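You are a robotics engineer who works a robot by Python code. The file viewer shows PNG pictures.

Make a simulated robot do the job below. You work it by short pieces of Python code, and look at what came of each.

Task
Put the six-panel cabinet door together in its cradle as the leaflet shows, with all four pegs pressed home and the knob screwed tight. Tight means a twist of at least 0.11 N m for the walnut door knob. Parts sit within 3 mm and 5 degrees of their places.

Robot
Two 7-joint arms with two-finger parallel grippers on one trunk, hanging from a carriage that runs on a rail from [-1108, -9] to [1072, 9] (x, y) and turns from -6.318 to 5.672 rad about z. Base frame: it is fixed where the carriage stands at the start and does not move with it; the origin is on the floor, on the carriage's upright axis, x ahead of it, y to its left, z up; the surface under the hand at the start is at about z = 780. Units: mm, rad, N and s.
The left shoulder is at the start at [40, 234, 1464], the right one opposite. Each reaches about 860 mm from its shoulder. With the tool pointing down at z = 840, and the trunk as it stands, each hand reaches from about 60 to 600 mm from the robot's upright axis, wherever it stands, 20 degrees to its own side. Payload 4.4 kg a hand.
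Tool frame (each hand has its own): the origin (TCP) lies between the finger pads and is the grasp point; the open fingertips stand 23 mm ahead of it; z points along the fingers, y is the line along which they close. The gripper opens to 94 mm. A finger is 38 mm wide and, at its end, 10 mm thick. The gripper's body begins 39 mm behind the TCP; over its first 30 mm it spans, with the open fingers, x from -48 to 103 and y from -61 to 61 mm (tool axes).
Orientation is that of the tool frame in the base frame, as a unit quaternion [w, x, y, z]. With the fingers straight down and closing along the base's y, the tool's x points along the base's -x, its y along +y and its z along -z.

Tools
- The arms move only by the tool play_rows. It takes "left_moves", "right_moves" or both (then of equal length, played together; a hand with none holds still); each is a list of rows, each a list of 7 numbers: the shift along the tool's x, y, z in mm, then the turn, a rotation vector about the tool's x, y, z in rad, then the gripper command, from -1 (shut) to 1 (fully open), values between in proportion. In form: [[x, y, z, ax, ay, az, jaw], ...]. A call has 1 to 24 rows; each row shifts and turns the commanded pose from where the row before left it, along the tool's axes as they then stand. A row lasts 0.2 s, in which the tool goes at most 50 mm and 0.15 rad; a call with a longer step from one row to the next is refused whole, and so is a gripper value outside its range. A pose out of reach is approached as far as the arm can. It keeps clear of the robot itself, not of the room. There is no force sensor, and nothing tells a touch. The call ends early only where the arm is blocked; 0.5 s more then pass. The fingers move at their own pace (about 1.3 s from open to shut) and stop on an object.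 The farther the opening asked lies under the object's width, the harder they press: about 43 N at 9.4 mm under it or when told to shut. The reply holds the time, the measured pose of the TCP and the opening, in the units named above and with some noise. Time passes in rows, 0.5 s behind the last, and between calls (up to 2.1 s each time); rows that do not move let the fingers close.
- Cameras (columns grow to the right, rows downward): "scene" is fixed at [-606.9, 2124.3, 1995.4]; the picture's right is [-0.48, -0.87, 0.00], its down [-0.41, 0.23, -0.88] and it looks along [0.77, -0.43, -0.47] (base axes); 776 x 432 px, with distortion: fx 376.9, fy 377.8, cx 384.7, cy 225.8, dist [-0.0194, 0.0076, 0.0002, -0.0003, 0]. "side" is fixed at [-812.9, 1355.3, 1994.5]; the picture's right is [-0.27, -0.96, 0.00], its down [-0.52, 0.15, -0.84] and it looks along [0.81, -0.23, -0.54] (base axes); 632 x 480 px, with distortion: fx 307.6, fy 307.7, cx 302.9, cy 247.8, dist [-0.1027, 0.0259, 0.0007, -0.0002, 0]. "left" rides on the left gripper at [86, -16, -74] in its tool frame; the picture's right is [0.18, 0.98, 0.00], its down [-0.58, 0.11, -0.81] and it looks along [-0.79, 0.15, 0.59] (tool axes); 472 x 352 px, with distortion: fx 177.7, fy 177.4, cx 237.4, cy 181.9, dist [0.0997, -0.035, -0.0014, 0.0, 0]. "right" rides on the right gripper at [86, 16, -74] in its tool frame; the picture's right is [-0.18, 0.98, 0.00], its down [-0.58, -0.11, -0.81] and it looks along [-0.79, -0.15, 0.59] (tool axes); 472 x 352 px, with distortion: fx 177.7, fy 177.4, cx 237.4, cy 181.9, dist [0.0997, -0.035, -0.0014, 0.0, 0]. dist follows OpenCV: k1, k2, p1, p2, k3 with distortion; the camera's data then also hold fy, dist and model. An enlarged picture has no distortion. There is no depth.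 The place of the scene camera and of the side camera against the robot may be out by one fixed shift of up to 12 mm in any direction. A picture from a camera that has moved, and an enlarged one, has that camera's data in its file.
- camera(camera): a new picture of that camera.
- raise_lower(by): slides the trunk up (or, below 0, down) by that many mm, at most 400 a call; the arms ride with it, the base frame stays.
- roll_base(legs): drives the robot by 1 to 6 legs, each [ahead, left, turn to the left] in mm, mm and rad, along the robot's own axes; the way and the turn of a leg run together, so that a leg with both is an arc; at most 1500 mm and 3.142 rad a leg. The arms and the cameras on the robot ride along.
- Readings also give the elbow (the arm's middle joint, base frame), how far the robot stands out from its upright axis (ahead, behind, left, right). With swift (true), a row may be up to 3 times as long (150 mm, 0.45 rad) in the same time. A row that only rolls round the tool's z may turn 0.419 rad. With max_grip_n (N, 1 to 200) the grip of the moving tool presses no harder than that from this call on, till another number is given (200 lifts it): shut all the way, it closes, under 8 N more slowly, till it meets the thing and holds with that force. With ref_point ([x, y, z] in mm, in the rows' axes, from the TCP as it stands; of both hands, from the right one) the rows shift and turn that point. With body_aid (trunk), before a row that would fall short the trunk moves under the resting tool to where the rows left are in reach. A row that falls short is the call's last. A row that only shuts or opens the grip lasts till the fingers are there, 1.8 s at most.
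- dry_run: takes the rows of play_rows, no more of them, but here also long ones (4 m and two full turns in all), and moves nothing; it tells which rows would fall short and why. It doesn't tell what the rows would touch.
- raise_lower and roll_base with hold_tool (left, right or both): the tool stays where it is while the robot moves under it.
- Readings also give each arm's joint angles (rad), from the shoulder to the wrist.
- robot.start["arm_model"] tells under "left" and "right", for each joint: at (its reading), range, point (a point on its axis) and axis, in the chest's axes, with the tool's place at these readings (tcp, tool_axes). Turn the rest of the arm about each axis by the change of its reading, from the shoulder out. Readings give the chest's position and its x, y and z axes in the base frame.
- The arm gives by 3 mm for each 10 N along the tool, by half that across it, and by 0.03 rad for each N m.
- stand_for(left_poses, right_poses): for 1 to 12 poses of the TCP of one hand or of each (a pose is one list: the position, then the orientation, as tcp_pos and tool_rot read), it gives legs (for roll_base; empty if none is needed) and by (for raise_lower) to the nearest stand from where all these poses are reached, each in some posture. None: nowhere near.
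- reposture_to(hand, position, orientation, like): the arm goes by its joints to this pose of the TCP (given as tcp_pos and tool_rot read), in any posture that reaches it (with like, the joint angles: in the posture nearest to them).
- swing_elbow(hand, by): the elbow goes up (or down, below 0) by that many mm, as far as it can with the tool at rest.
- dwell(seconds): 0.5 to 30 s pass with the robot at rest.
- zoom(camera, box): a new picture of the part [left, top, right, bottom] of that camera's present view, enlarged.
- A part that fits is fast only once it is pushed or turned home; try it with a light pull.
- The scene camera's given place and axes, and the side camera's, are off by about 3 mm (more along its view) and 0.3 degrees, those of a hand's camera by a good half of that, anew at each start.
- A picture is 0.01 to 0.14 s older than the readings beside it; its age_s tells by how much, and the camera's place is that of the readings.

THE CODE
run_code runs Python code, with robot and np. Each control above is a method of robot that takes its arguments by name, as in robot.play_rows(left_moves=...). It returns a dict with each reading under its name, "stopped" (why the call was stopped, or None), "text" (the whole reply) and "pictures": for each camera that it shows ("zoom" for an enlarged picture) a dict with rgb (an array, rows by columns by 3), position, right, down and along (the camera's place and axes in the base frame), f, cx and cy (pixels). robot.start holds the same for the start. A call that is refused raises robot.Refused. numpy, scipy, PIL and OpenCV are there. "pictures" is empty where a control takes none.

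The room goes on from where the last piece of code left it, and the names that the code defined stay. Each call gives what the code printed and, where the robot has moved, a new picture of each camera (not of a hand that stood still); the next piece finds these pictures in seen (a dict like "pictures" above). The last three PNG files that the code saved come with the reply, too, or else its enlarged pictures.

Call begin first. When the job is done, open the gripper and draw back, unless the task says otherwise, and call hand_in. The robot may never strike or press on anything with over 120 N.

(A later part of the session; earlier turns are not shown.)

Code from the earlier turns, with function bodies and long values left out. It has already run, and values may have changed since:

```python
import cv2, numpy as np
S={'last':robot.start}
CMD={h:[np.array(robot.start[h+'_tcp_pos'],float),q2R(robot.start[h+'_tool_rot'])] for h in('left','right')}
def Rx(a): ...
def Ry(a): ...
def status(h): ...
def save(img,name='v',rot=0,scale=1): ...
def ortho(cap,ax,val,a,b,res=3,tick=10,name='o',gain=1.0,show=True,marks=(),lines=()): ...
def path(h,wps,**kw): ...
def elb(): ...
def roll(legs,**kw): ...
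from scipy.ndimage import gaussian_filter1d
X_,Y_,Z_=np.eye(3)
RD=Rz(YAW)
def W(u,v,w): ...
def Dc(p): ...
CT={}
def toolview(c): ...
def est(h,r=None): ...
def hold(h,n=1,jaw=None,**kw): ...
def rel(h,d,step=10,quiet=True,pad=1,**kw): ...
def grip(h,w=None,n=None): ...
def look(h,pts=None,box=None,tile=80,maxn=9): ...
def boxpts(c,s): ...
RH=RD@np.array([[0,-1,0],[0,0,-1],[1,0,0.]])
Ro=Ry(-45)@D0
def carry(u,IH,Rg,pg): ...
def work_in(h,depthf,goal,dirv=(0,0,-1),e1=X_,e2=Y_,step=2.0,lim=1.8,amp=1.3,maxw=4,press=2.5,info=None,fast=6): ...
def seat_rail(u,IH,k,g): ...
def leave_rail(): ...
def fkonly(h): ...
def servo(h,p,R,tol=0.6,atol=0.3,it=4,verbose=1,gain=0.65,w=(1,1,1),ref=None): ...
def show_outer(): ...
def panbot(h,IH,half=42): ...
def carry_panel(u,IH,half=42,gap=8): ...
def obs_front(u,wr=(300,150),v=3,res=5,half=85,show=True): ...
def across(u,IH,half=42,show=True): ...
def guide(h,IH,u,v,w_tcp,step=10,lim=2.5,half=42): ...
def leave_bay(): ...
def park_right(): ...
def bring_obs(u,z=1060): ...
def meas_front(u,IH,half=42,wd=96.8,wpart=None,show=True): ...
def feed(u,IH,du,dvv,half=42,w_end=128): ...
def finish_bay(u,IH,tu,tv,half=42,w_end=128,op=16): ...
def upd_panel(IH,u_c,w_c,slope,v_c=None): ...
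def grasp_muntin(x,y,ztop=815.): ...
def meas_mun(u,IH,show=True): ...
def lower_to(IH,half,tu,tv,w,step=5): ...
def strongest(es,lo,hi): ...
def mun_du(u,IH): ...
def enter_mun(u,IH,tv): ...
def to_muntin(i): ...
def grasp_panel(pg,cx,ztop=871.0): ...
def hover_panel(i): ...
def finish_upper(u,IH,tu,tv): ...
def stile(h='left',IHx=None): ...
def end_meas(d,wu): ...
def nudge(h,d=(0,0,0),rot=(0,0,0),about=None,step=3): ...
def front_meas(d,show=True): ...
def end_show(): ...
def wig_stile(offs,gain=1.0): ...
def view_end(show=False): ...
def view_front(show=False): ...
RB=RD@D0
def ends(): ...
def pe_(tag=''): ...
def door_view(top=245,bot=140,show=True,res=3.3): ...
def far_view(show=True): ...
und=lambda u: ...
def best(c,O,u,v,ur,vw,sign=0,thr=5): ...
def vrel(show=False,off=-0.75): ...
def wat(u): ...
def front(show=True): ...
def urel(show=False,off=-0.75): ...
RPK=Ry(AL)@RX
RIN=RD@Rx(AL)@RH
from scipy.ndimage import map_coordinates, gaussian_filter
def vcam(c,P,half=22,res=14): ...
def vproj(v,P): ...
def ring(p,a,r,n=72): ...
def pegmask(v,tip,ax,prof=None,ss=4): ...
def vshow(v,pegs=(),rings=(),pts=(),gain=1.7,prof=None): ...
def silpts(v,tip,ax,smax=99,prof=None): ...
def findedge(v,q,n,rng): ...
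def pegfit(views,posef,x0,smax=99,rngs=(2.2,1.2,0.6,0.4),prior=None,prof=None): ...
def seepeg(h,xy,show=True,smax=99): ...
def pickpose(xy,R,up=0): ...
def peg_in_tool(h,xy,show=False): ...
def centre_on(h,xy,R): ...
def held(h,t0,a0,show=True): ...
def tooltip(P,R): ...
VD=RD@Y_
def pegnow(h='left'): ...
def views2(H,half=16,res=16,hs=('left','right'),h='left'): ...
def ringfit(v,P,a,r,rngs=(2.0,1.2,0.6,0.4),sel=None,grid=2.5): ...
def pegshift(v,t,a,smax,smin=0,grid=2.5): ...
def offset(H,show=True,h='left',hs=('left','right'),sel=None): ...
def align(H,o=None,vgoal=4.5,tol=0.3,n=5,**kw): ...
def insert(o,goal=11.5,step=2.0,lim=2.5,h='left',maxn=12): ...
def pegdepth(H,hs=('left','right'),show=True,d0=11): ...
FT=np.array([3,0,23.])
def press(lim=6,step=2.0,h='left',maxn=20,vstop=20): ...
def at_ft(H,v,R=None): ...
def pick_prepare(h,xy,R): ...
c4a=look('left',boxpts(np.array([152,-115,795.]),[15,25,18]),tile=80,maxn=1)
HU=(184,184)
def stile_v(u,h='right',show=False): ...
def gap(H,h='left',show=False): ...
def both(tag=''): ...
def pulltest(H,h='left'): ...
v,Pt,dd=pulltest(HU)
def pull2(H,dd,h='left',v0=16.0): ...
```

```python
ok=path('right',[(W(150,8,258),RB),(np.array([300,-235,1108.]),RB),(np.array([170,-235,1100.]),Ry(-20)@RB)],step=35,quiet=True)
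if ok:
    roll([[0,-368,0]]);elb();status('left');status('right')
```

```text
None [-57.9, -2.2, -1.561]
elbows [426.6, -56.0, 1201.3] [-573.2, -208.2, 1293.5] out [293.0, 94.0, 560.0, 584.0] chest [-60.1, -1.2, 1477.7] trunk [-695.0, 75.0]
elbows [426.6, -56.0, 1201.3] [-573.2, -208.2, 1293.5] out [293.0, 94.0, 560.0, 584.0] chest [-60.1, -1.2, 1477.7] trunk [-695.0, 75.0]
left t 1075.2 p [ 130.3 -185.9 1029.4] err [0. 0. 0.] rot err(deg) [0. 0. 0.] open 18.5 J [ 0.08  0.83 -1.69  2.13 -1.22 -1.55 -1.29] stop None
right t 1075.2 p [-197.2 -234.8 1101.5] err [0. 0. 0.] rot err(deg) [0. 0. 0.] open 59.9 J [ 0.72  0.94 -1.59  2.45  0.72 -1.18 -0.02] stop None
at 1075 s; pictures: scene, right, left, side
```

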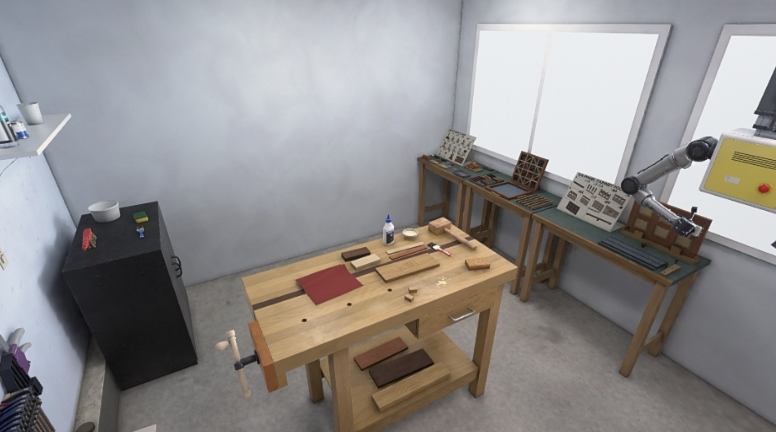

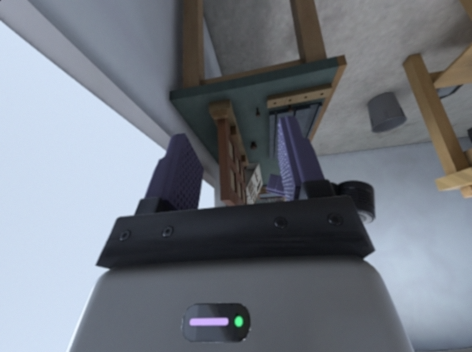

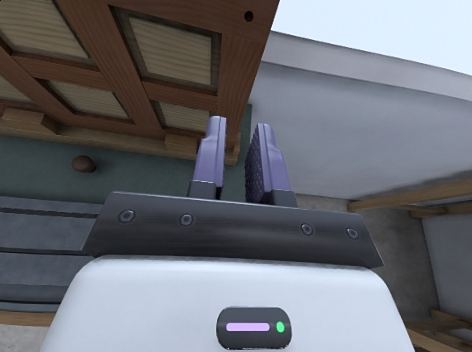

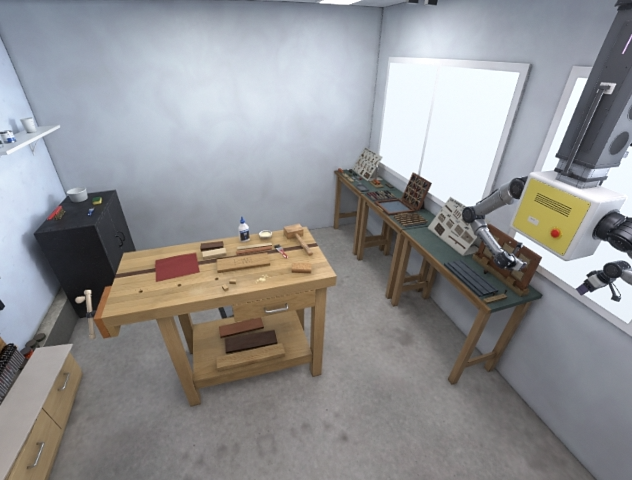

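```python
way=[(np.array([135,-150,960.]),Rx(25)@RH),(np.array([175,-170,935.]),RPK),(np.array([180,-214,880.]),RPK)]
ok=path('left',way,step=30);elb()
xy,c,v=seepeg('left',(153.5,-214.5))
c4b=look('left',boxpts(np.array([152,-119,795.]),[15,25,18]),tile=80,maxn=1)
p4=np.array([152.5,-120.,780.5])
save(np.hstack([vshow(vcam(cc,p4+16*Z_,25,11),[(p4,Z_)]) for cc in (c4a,c4b)]),'p4')
```

```text
left t 1080.4 p [ 179.6 -212.8  881.2] err [-0.4  1.2  1.2] rot err(deg) [ 0.09 -0.08 -0.13] open 18.5 J [ 0.17  0.93 -1.29  1.82  0.72 -0.69 -0.63] stop None
elbows [457.8, -88.2, 1231.9] [-573.2, -208.2, 1293.5] out [293.0, 94.0, 595.0, 584.0] chest [-60.6, -1.2, 1477.3] trunk [-695.0, 75.0]
  peg at [ 152.4  -214.99] res 0.07
at 1080 s; pictures: scene, left, side, peg_164.png, p4_165.png
```

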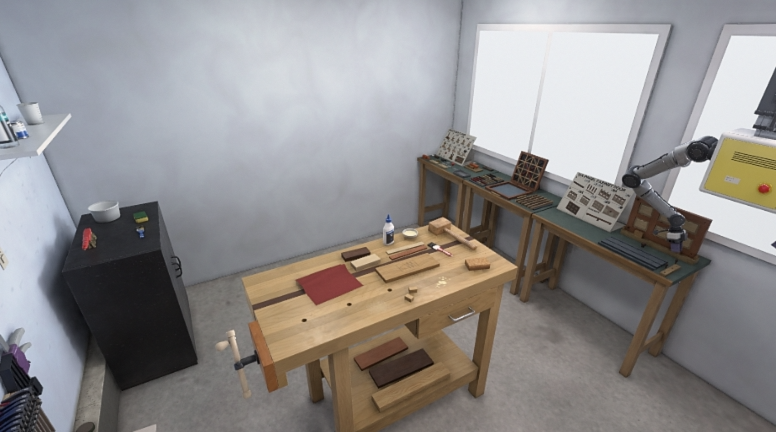

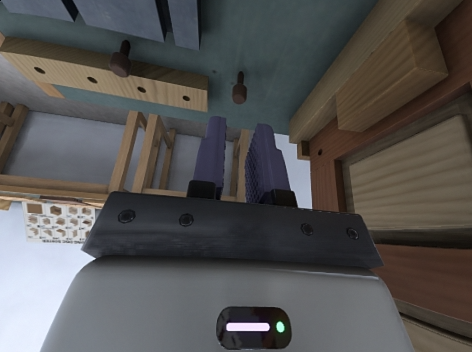

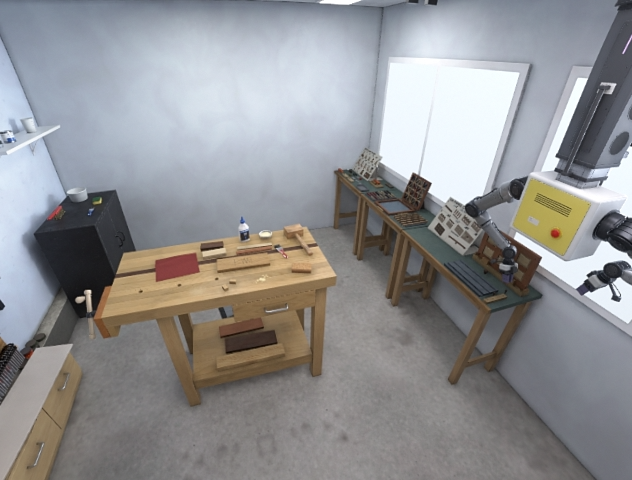

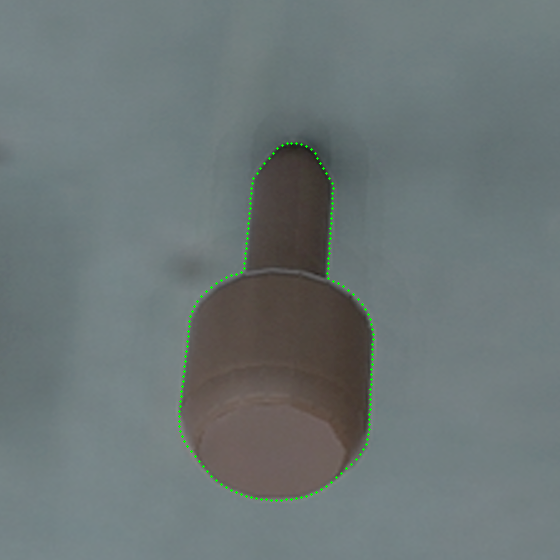

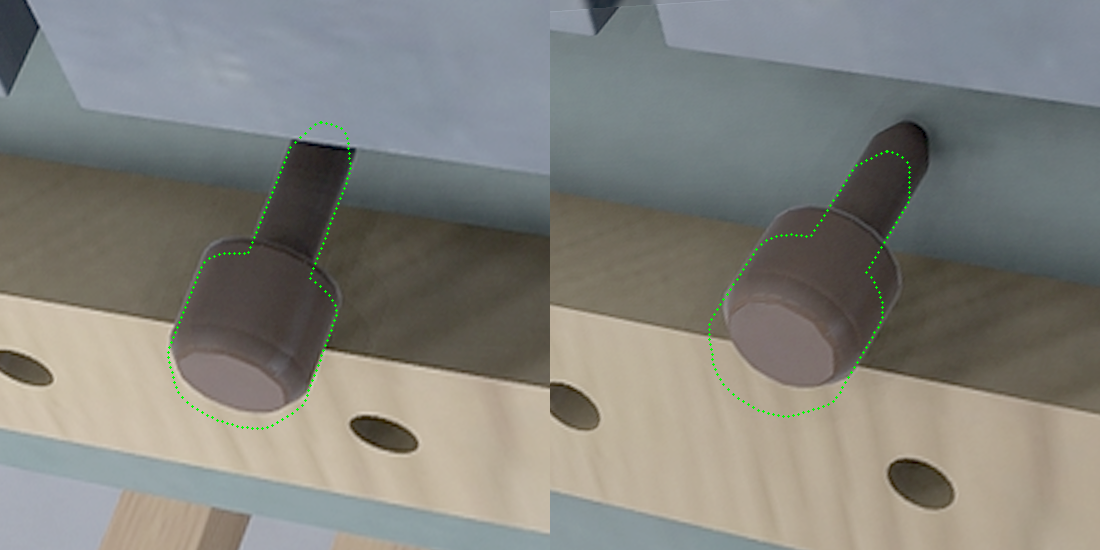

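```python
x4,r=pegfit([vcam(cc,np.array([156,-120,796.]),22,14) for cc in (c4a,c4b)],lambda x:(np.array([x[0],x[1],780.5]),Z_),[156,-120]);print(x4,r)
cb=look('left',boxpts(np.array([150,-140,795.]),[40,70,10]),tile=90,maxn=6)
ortho(cb,2,803,(90,200),(-80,-230),res=5,gain=1.5)
ortho(cb,2,780.5,(90,200),(-80,-230),res=5,gain=1.5)
print(cb['pos'])
```

```text
[ 155.56 -121.44] 0.11126016622031605
[ 283.01 -198.73  922.81]
at 1080 s; pictures: o_166.png, o_167.png
```

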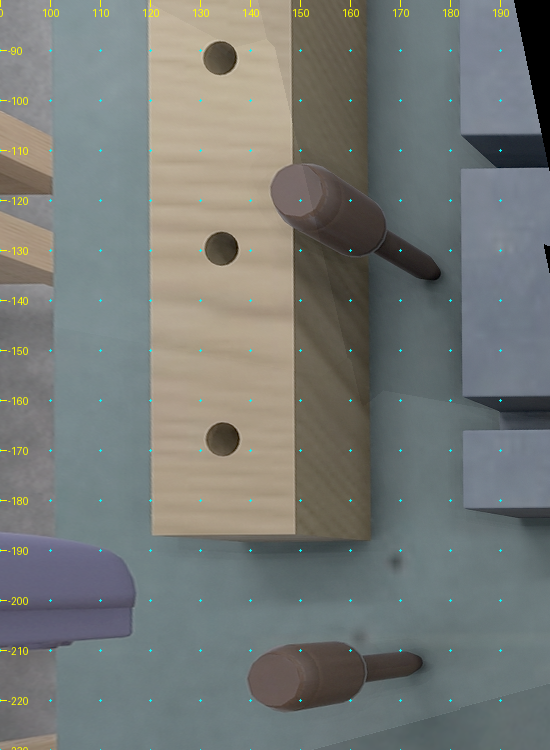

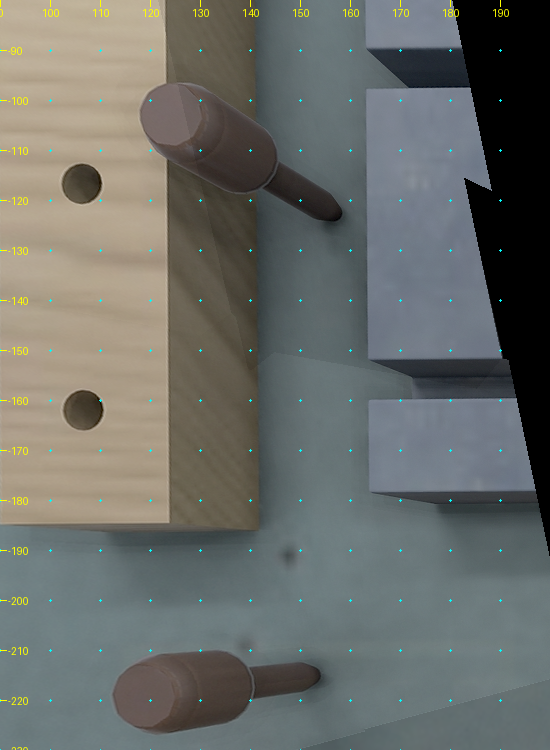

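```python
xy=pick_prepare('left',xy,RPK)
xy,t0,a0=centre_on('left',xy,RPK)
e=t0+18*a0-[3,0,23]
if abs(e[1])<0.8:
    grip('left');t1,a1=held('left',t0,a0,False)
    rel('left',(0,0,55),step=15);t1,a1=held('left',t1,a1)
```

```text
peg at [ 152.4 -215. ] res 0.06
left opening 23.0
left servo it 4 at [ 157.67 -214.01  840.71] err [ 0.22  0.99 -0.43] ref err [ 0.22  0.99 -0.43] rot [ 0.11 -0.01 -0.14] open 23.0
  peg at [ 152.12 -214.47] res 0.07
  peg [ 151.89 -214.81] res 0.08 head base in tool [ 2.37 -1.05 22.49]
  peg [ 150.9 -215.4] res 0.09 head base in tool [ 3.08  0.4  23.94]
left opening 11.2
  held: shift [ 0.68 -0.51  1.12 -0.98] res 0.04 tip [ 8.99  0.21 40.34] base [ 2.51 -0.1  23.55] angle 21.1 side -1.0
  held: shift [0.05 0.04 0.22 0.27] res 0.04 tip [ 9.02  0.17 40.28] base [ 2.48 -0.07 23.52] angle 21.3 side -0.7
at 1088 s; pictures: scene, left, side, peg_168.png, held_169.png
```

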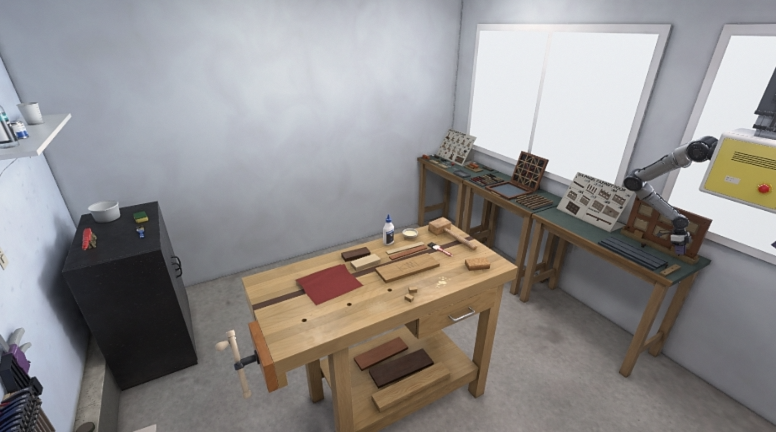

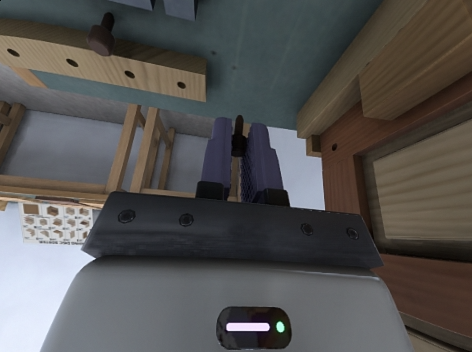

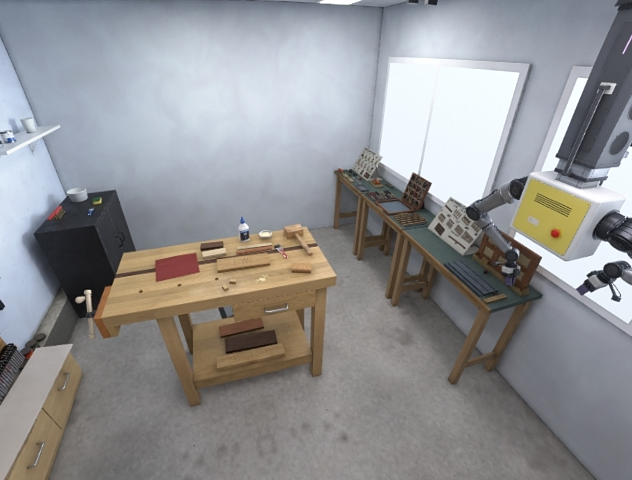

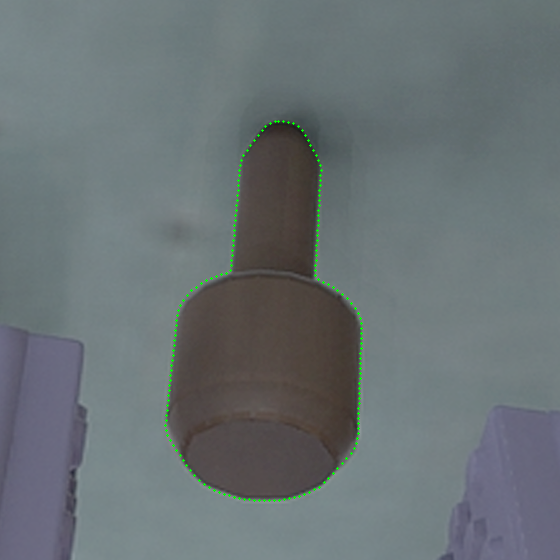

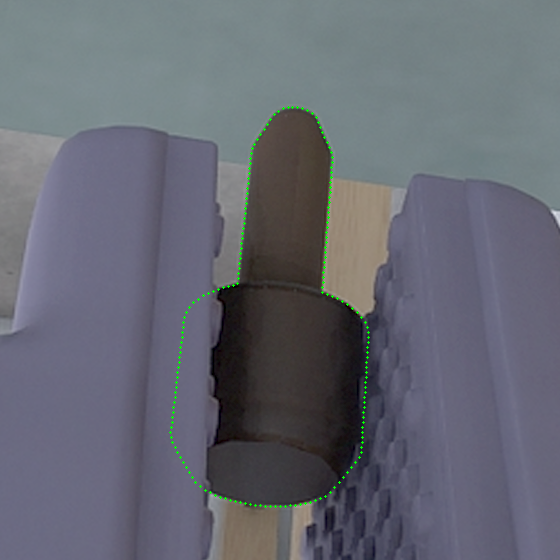

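```python
TIP=t1.copy();AXT=np.array([-np.sin(np.radians(20.3)),-0.008,-np.cos(np.radians(20.3))])
HU=(-184,184)
way=[(np.array([175,-170,935.]),RPK),(np.array([135,-150,965.]),Rx(25)@RH),(tooltip(W(HU[0],60,HU[1]),RIN),RIN),(tooltip(W(HU[0],28,HU[1]),RIN),RIN)]
ok=path('left',way,step=30)
if ok:
    grip('right',94)
    okr=path('right',[(np.array([-110,-232,1090.]),Ro),(np.array([15,-235,1088.]),Ro)],step=30)
    servo('left',tooltip(W(HU[0],23,HU[1]),RIN),RIN,ref=TIP)
    o=offset(HU)
```

```text
left t 1094.3 p [ 127.8 -247.4 1038.7] err [-1.79 -0.67 -1.1 ] rot err(deg) [ 0.04 -0.07 -0.29] open 11.2 J [ 0.18  0.84 -1.61  2.15 -1.08 -1.48 -1.33] stop None
right opening 93.7
right t 1098.4 p [  15.9 -235.5 1084.2] err [ 0.9 -0.5 -3.8] rot err(deg) [ 0.04  0.18 -0.11] open 93.7 J [ 0.56  0.44 -1.52  2.15  0.55 -0.93  0.06] stop None
left servo it 4 at [ 130.27 -252.13 1039.82] err [ 0.63 -0.4   0.03] ref err [ 0.5  -0.41  0.04] rot [-0.02 -0.1  -0.21] open 11.2
  tip-hole (u,v,w) [ 2.19 12.03  1.03] resid 0.01  est tip [-183.51   22.59  184.04] axis [ 0.    1.   -0.01]
at 1100 s; pictures: scene, right, left, side, two_170.png
```

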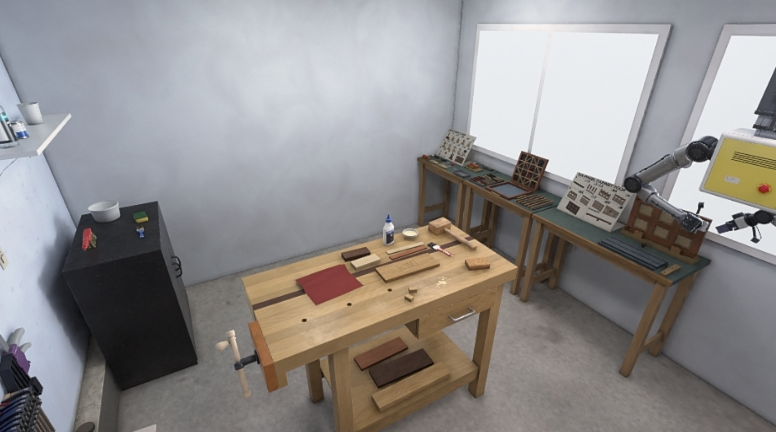

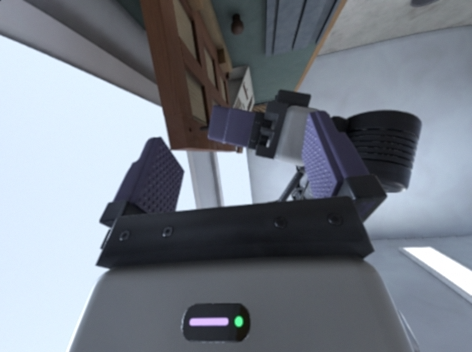

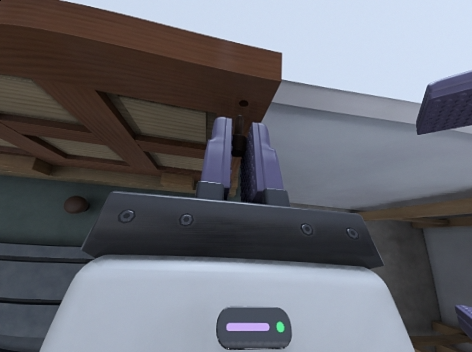

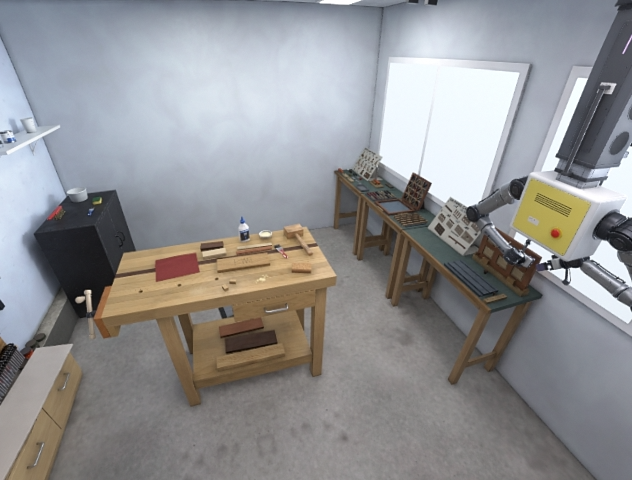

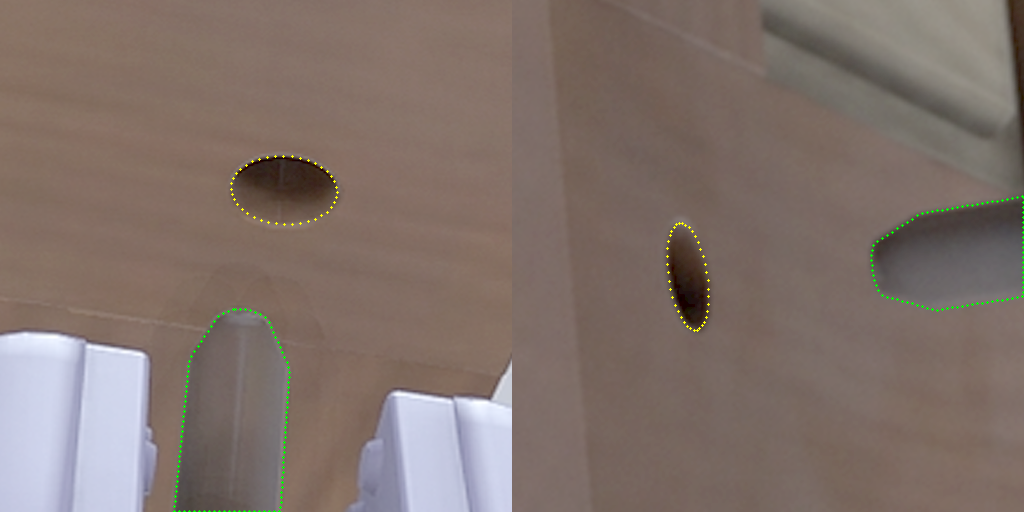

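```python
nudge('left',RD@np.array([-0.8*o[0],-(o[1]-5),-0.6*o[2]]))
o=align(HU,None,vgoal=5,tol=0.5,n=5)
def insert2(H,o,goal=11.0,maxlean=2.5,step=2.0,h='left'):
    t0=Dc(pegnow(h)[0]);l0=RD.T@(est(h)[0]-CMD[h][0]);dep=-o[1]
    for i in range(12):
        nudge(h,-VD*min(step,max(goal-dep,1.0)));t=Dc(pegnow(h)[0]);trav=t0[1]-t[1]-o[1];lag=RD.T@(est(h)[0]-CMD[h][0])-l0
        dep=gap(H) if trav>2.5 else trav
        print('   travel %.1f seen depth %.1f'%(trav,dep),'lateral',(t-t0+o)[[0,2]],'lag',lag)
        if dep>goal-0.5 or lag[1]>2.5 or trav-dep>maxlean: break
    gap(H,show=True);return dep,trav
if max(abs(o[0]),abs(o[2]))<0.9: dep,trav=insert2(HU,o)
```

```text
tip-hole (u,v,w) [-0.36  4.    0.85] resid 0.07  est tip [-186.32   14.94  183.82] axis [ 0.    1.   -0.01]
  tip-hole (u,v,w) [-0.04  4.73 -0.08] resid 0.16  est tip [-185.76   15.73  182.75] axis [ 0.    1.   -0.01]
   travel -3.5 seen depth -3.5 lateral [ 0.27 -1.25] lag [ 0.31  0.8  -1.13]
   travel -0.7 seen depth -0.7 lateral [-0.1  -1.07] lag [-0.05 -0.05 -0.96]
   travel 0.4 seen depth 0.4 lateral [-0.57 -0.46] lag [-0.54  0.92 -0.38]
   travel 3.1 seen depth 16.7 lateral [-0.86 -0.02] lag [-0.84  0.2   0.06]
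at 1104 s; pictures: scene, left, side, gap_171.png
```

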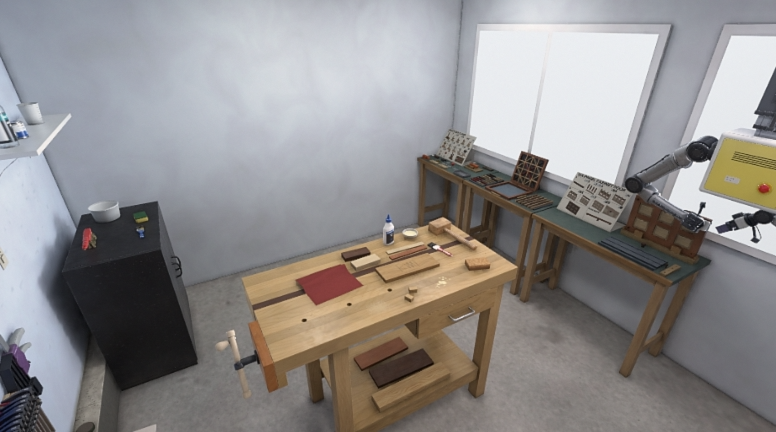

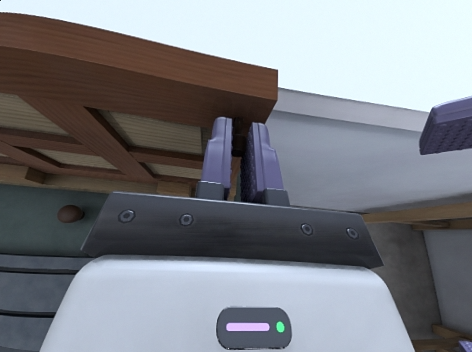

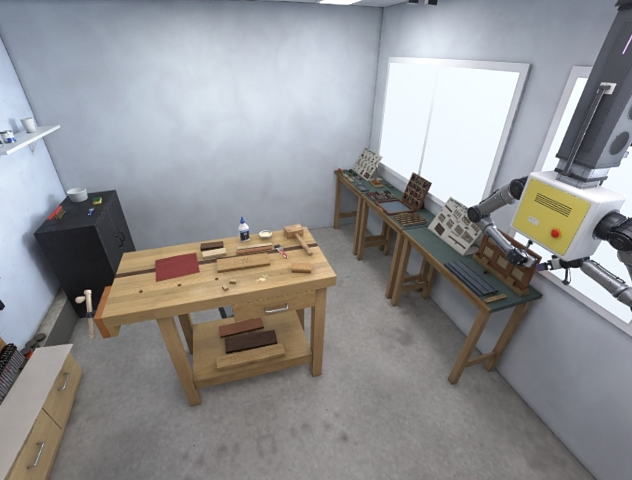

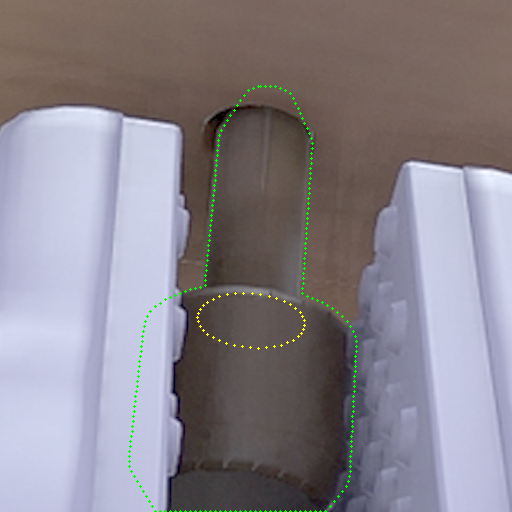

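```python
def gap(H,h='left',show=False,rng=(1,14)):
    pe,Re=est(h);t,a=pe+Re@TIP,Re@AXT
    c=look(h,boxpts(t+10*a,[8,14,8]),tile=80,maxn=1);tv=toolview(c);v=vcam(tv,TIP+12*AXT,16,16)
    up=np.cross([0,1,0],AXT);up*=np.sign(up[0])
    s=np.arange(rng[0],rng[1],0.05);col=np.zeros((len(s),3))
    for ph in (-0.35,-0.15,0,0.15,0.35):
        q=vproj(v,TIP+s[:,None]*AXT+3.2*(np.cos(ph)*up+np.sin(ph)*Y_))
        col+=np.stack([map_coordinates(v['img'][...,k].astype(float),[q[:,1],q[:,0]],order=1) for k in range(3)],-1)/5
    g=gaussian_filter1d(col[:,0],4,order=1);dep=s[g.argmin()]
    if show: save(vshow(v,[(TIP,AXT)],[(TIP+dep*AXT,AXT,3.3)],gain=2),'gap')
    return dep
nudge('left',RD@np.array([0.6,0,0]));print(gap(HU))
grip('right',50)
way=[(np.array([20,-314,1110.]),Ry(-30)@RB),(np.array([60,-316,1112.]),RB),(W(-128,0,258),RB)]
okr=path('right',way,step=25);elb()
d=stile_v(-135,show=True)
```

```text
3.150000000000002
right opening 49.6
right t 1109.4 p [ 187.9 -316.  1107.2] err [ 1.55 -0.81 -1.3 ] rot err(deg) [ 0.11  0.12 -0.03] open 49.6 J [ 0.93 -0.34 -1.57  1.32  0.93 -1.62  0.07] stop None
elbows [433.1, -89.6, 1209.1] [-138.2, -316.8, 1270.6] out [397.0, 94.0, 558.0, 308.0] chest [-61.3, -0.3, 1477.5] trunk [-695.0, 75.0]
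-9.99(53) -9.44(-17) 11.82(-8) 12.36(8) 13.52(-59) 14.24(54) 15.03(-9)
at 1109 s; pictures: scene, right, side, o_172.png
```

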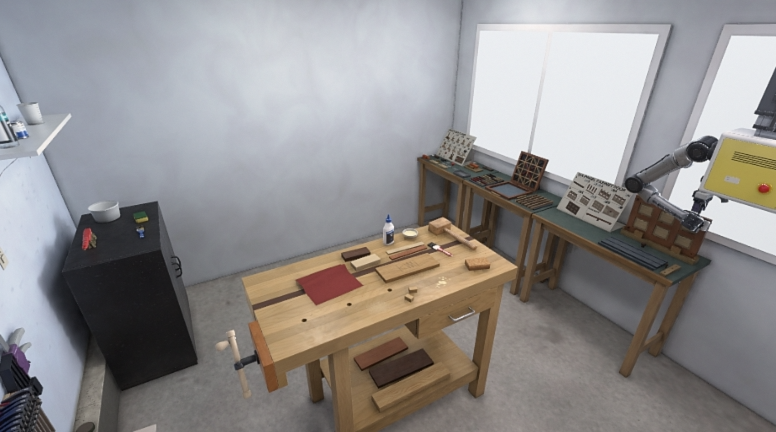

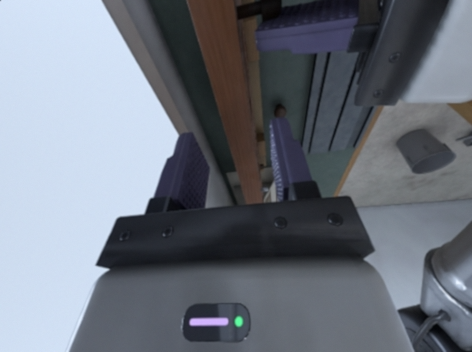

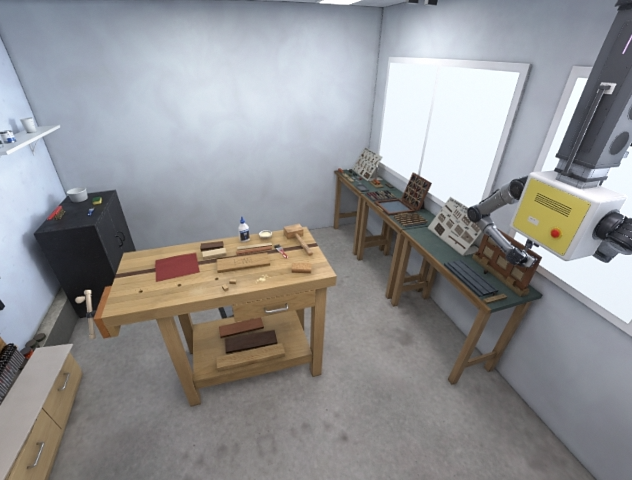

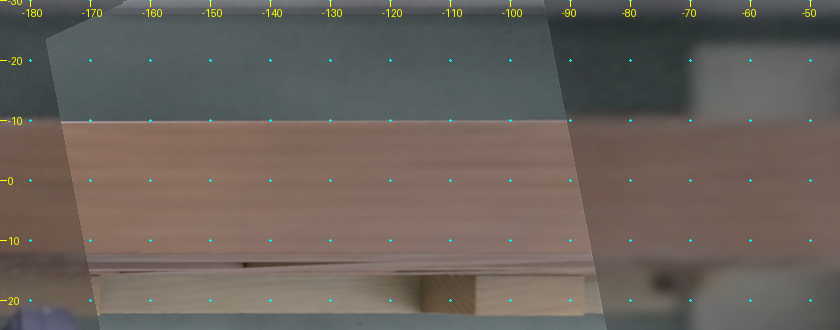

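```python
grip('right',36)
ok=path('right',[(W(-125,1,210),RB)],step=12,quiet=True);servo('right',W(-125,1,210),RB)
grip('right',n=200)
l0=RD.T@(est('left')[0]-CMD['left'][0]);r0=RD.T@(est('right')[0]-CMD['right'][0])
both()
for i in range(7):
    nudge('left',-VD*1.5);both('push')
    if gap(HU)>10.5 or (RD.T@(est('left')[0]-CMD['left'][0])-l0)[1]>3.0: break
gap(HU,show=True)
```

```text
right opening 35.8
right servo it 2 at [ 189.4  -314.16 1060.55] err [ 0.05 -0.    0.05] ref err [ 0.05 -0.    0.05] rot [ 0.11  0.14 -0.  ] open 35.8
right opening 21.7
   depth 2.7 tip [-184.93    7.27  182.23] left lag [0. 0. 0.] right [-124.95    1.    210.05] lag [0. 0. 0.]
  push depth 3.8 tip [-184.95    6.55  182.59] left lag [-0.32  0.77  0.4 ] right [-124.82    0.98  210.03] lag [ 0.13 -0.02 -0.02]
  push depth 4.4 tip [-184.87    5.14  182.6 ] left lag [-0.24  0.87  0.36] right [-124.69    0.33  210.43] lag [ 0.26 -0.67  0.39]
  push depth 5.1 tip [-184.63    3.77  182.88] left lag [-0.02  1.    0.64] right [-125.03   -0.37  210.24] lag [-0.09 -1.37  0.19]
  push depth 5.7 tip [-184.75    2.87  183.13] left lag [-0.14  1.6   0.91] right [-124.74   -0.09  210.25] lag [ 0.2  -1.09  0.21]
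  push depth 6.2 tip [-184.67    2.84  182.86] left lag [0.06 3.06 0.67] right [-125.2    -0.88  210.07] lag [-0.25 -1.88  0.02]
at 1117 s; pictures: scene, right, left, side, gap_173.png
```

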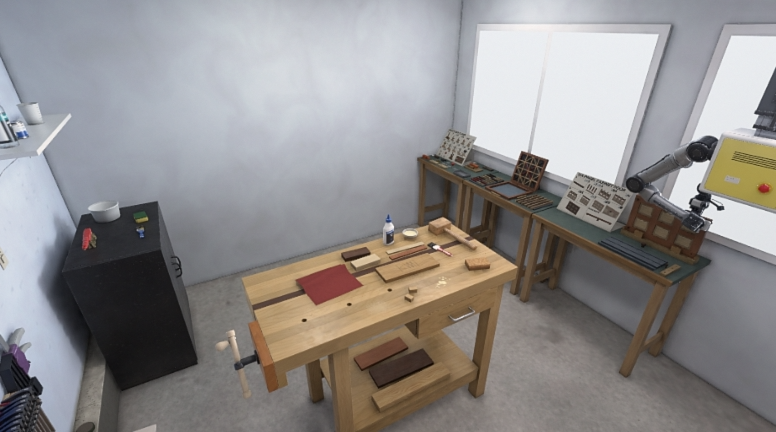

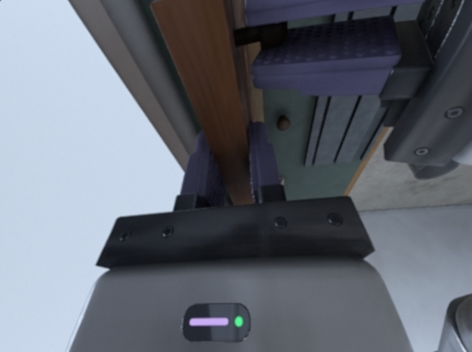

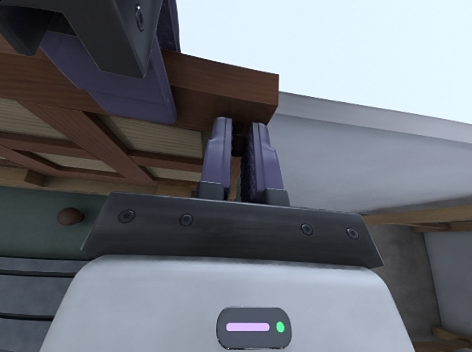

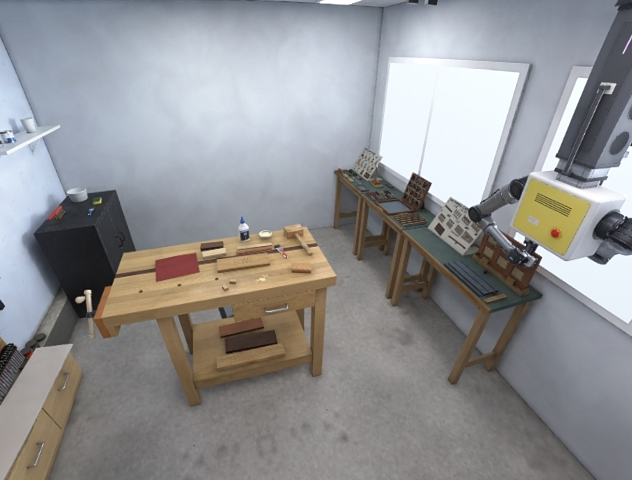

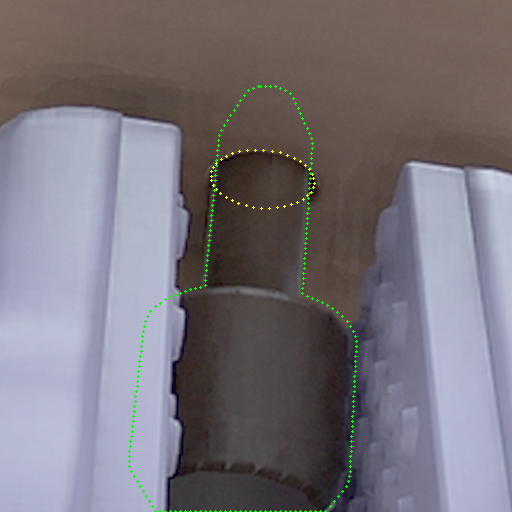

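```python
nudge('left',RD@np.array([0,0,0.8]));both('up')
for i in range(4):
    if gap(HU)>10.3 or (RD.T@(est('left')[0]-CMD['left'][0])-l0)[1]>5.0: break
    if i%2==0: nudge('right',VD*1.3);both('right')
    else: nudge('left',-VD*1.3);both('push')
gap(HU,show=True)
```

```text
up depth 6.3 tip [-184.64    2.96  182.5 ] left lag [ 0.09  3.17 -0.37] right [-125.2    -0.85  210.  ] lag [-0.25 -1.85 -0.05]
  right depth 8.1 tip [-184.98    2.86  182.75] left lag [-0.25  3.05 -0.06] right [-125.33    0.5   210.01] lag [-0.38 -1.8  -0.03]
  push depth 9.7 tip [-184.67    1.29  182.73] left lag [ 0.11  2.8  -0.19] right [-125.34    1.18  209.69] lag [-0.39 -1.12 -0.36]
  right depth 10.7 tip [-184.41    1.25  182.72] left lag [ 0.23  2.76 -0.19] right [-124.99    2.64  210.46] lag [-0.04 -0.95  0.41]
at 1119 s; pictures: scene, right, side, gap_174.png
```

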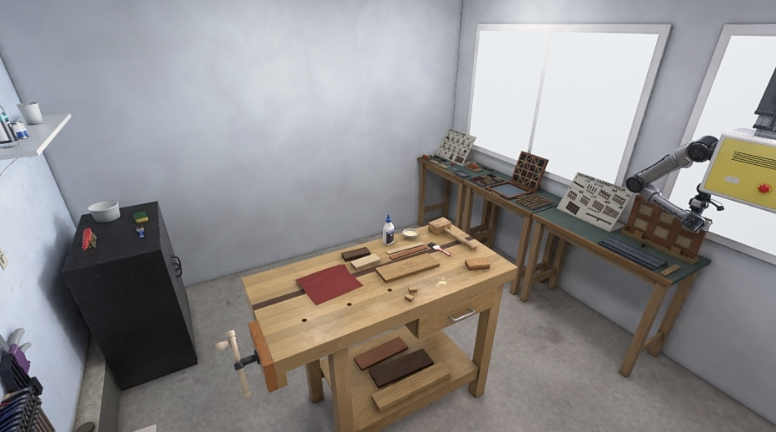

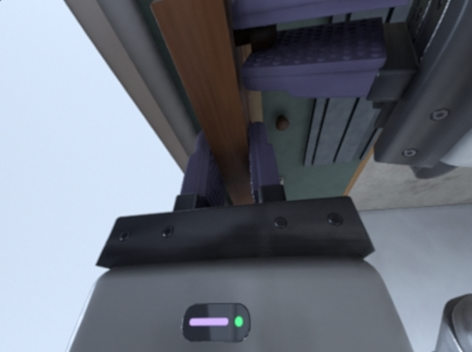

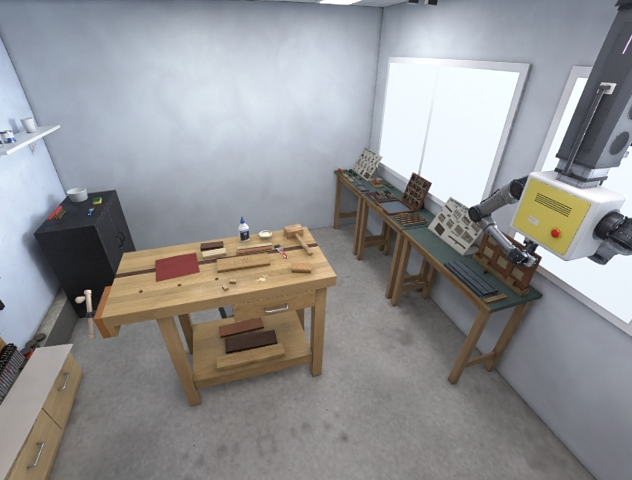

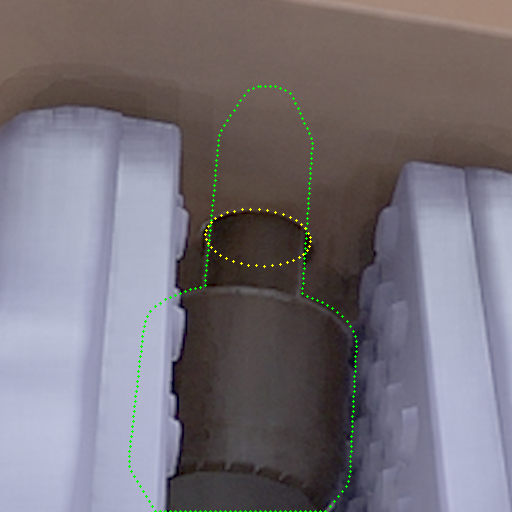

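```python
nudge('right',-VD*1.6);nudge('left',VD*0.5)
grip('left',19);rel('left',VD*22,step=6);rel('left',np.array([0,65,-10]),step=25)
grip('right',66)
ok=path('right',[(W(-140,9,208),RB),(W(-185,9.5,194),RB)],step=12,quiet=True)
servo('right',W(-185,9.5,194),RB)
vs=pegdepth(HU,hs=('right',),d0=10.7)
```

```text
left opening 19.2
right opening 65.6
right servo it 4 at [ 128.28 -306.31 1043.56] err [-0.99 -0.14 -0.94] ref err [-0.99 -0.14 -0.94] rot [-0.19  0.13 -0.14] open 65.6
at 1129 s; pictures: scene, right, left, side, dep_175.png
```

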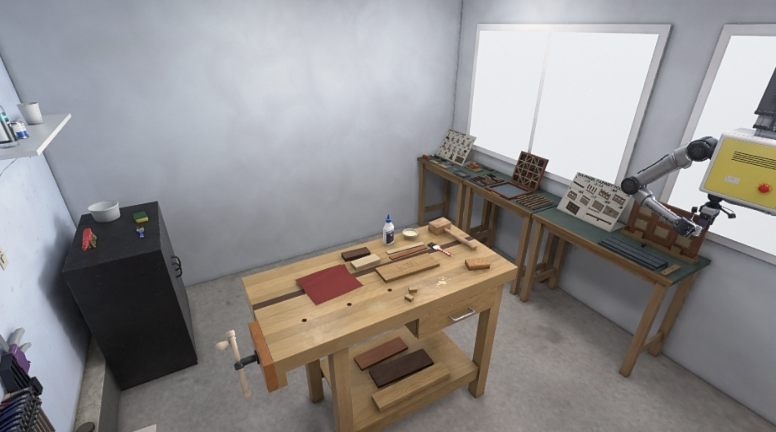

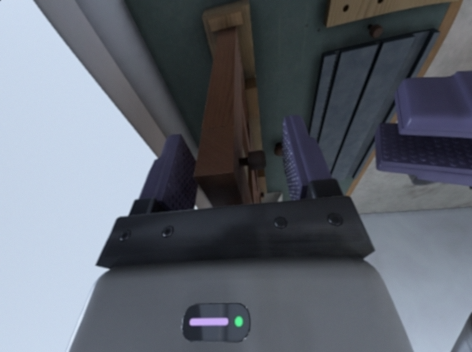

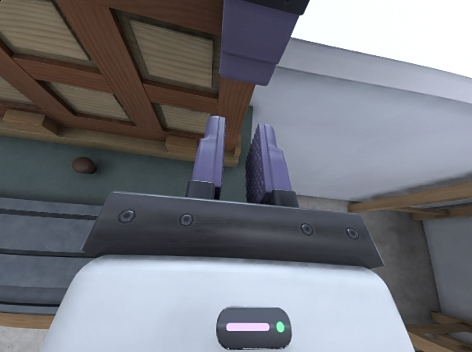

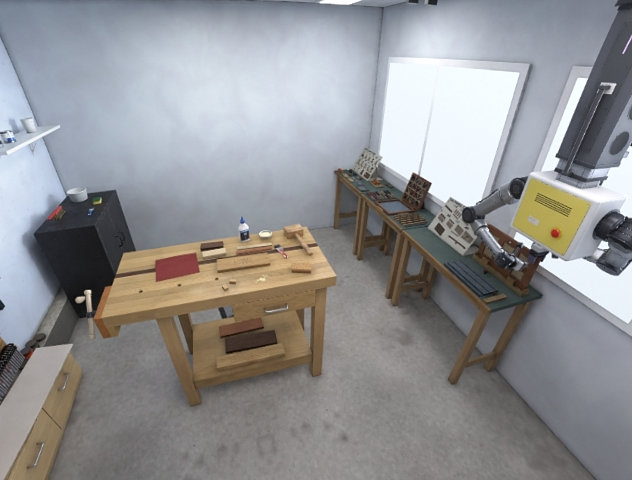

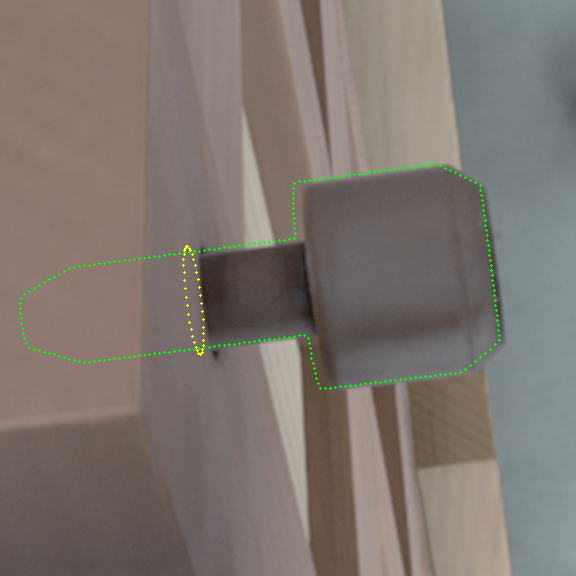

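```python
grip('right',43);nudge('right',-VD*1.0)
grip('right');hold('right',4);print(S['last']['right_opening'],Dc(est('right')[0]))
vs=pegdepth(HU,hs=('right',),d0=None)
```

```text
right opening 42.8
right opening 31.7
31.7 [-185.83    7.95  192.94]
at 1139 s; pictures: scene, right, side, dep_176.png
```

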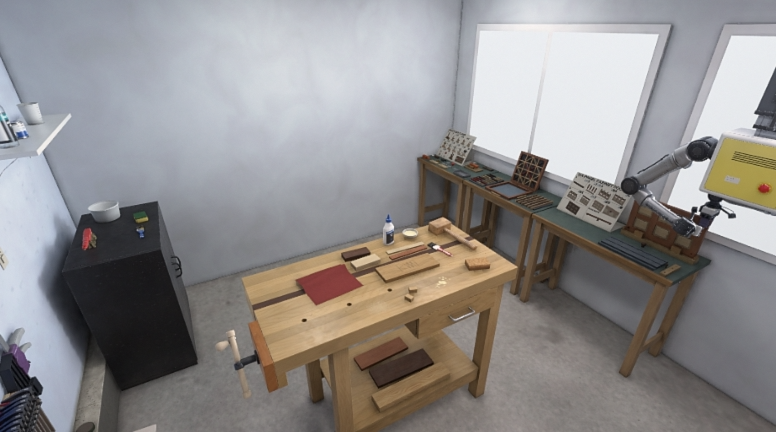

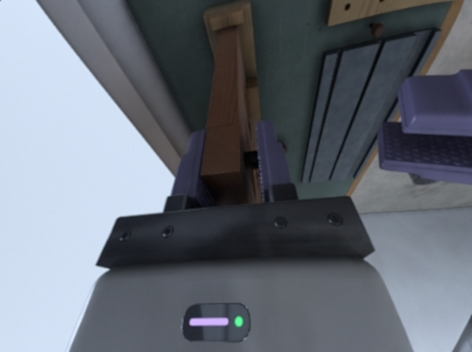

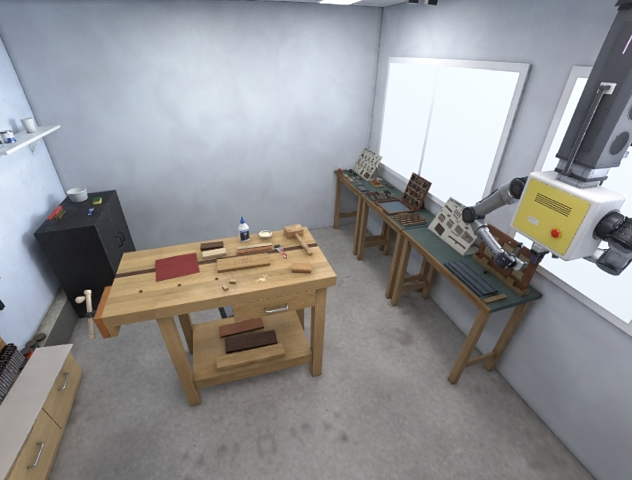

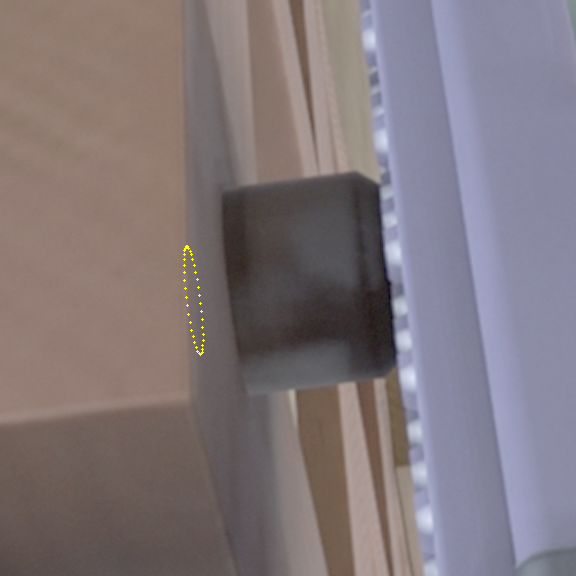

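```python
nudge('right',-VD*2.0);print(Dc(est('right')[0]))
grip('right',52)
path('right',[(W(-150,5,206),RB),(W(-120,0.8,210),RB)],step=15,quiet=True);servo('right',W(-120,0.8,210),RB)
grip('right')
v,Pt,dd=pulltest(HU)
save(vshow(v,[],[(Pt,VD,4.9)],gain=2),'pt')
if np.abs(dd).max()<3:
    pull2((HU[0],HU[1]-0.8),dd,v0=16.0)
    rel('left',np.array([0,65,-10]),step=25)
    grip('right',60)
    path('right',[(W(-125,6,214),RB),(W(-190,9,225),RB)],step=15,quiet=True)
    vs=pegdepth(HU,hs=('right',),d0=None)
```

```text
[-185.8     6.51  192.99]
right opening 51.6
right servo it 2 at [ 194.9  -314.46 1060.86] err [ 0.56 -0.14  0.36] ref err [ 0.56 -0.14  0.36] rot [-0.15  0.1  -0.11] open 51.6
right opening 21.6
left opening 18.4
left servo it 4 at [ 129.92 -254.93 1039.02] err [ 0.28  0.09 -0.53] ref err [ 0.33  0.1  -0.55] rot [ 0.06 -0.07  0.12] open 18.4
  head top seen off by [-0.63  0.17 -0.05]
[-184.27   15.92  183.38]
left opening 12.2
   [-185.36   16.82  183.39] open 12.2
   [-185.62   18.3   182.5 ] open 12.3
   [-186.36   23.3   182.9 ] open 0.1
left opening 17.9
right opening 60.0
at 1164 s; pictures: scene, right, left, side, pt_177.png, dep_178.png
```

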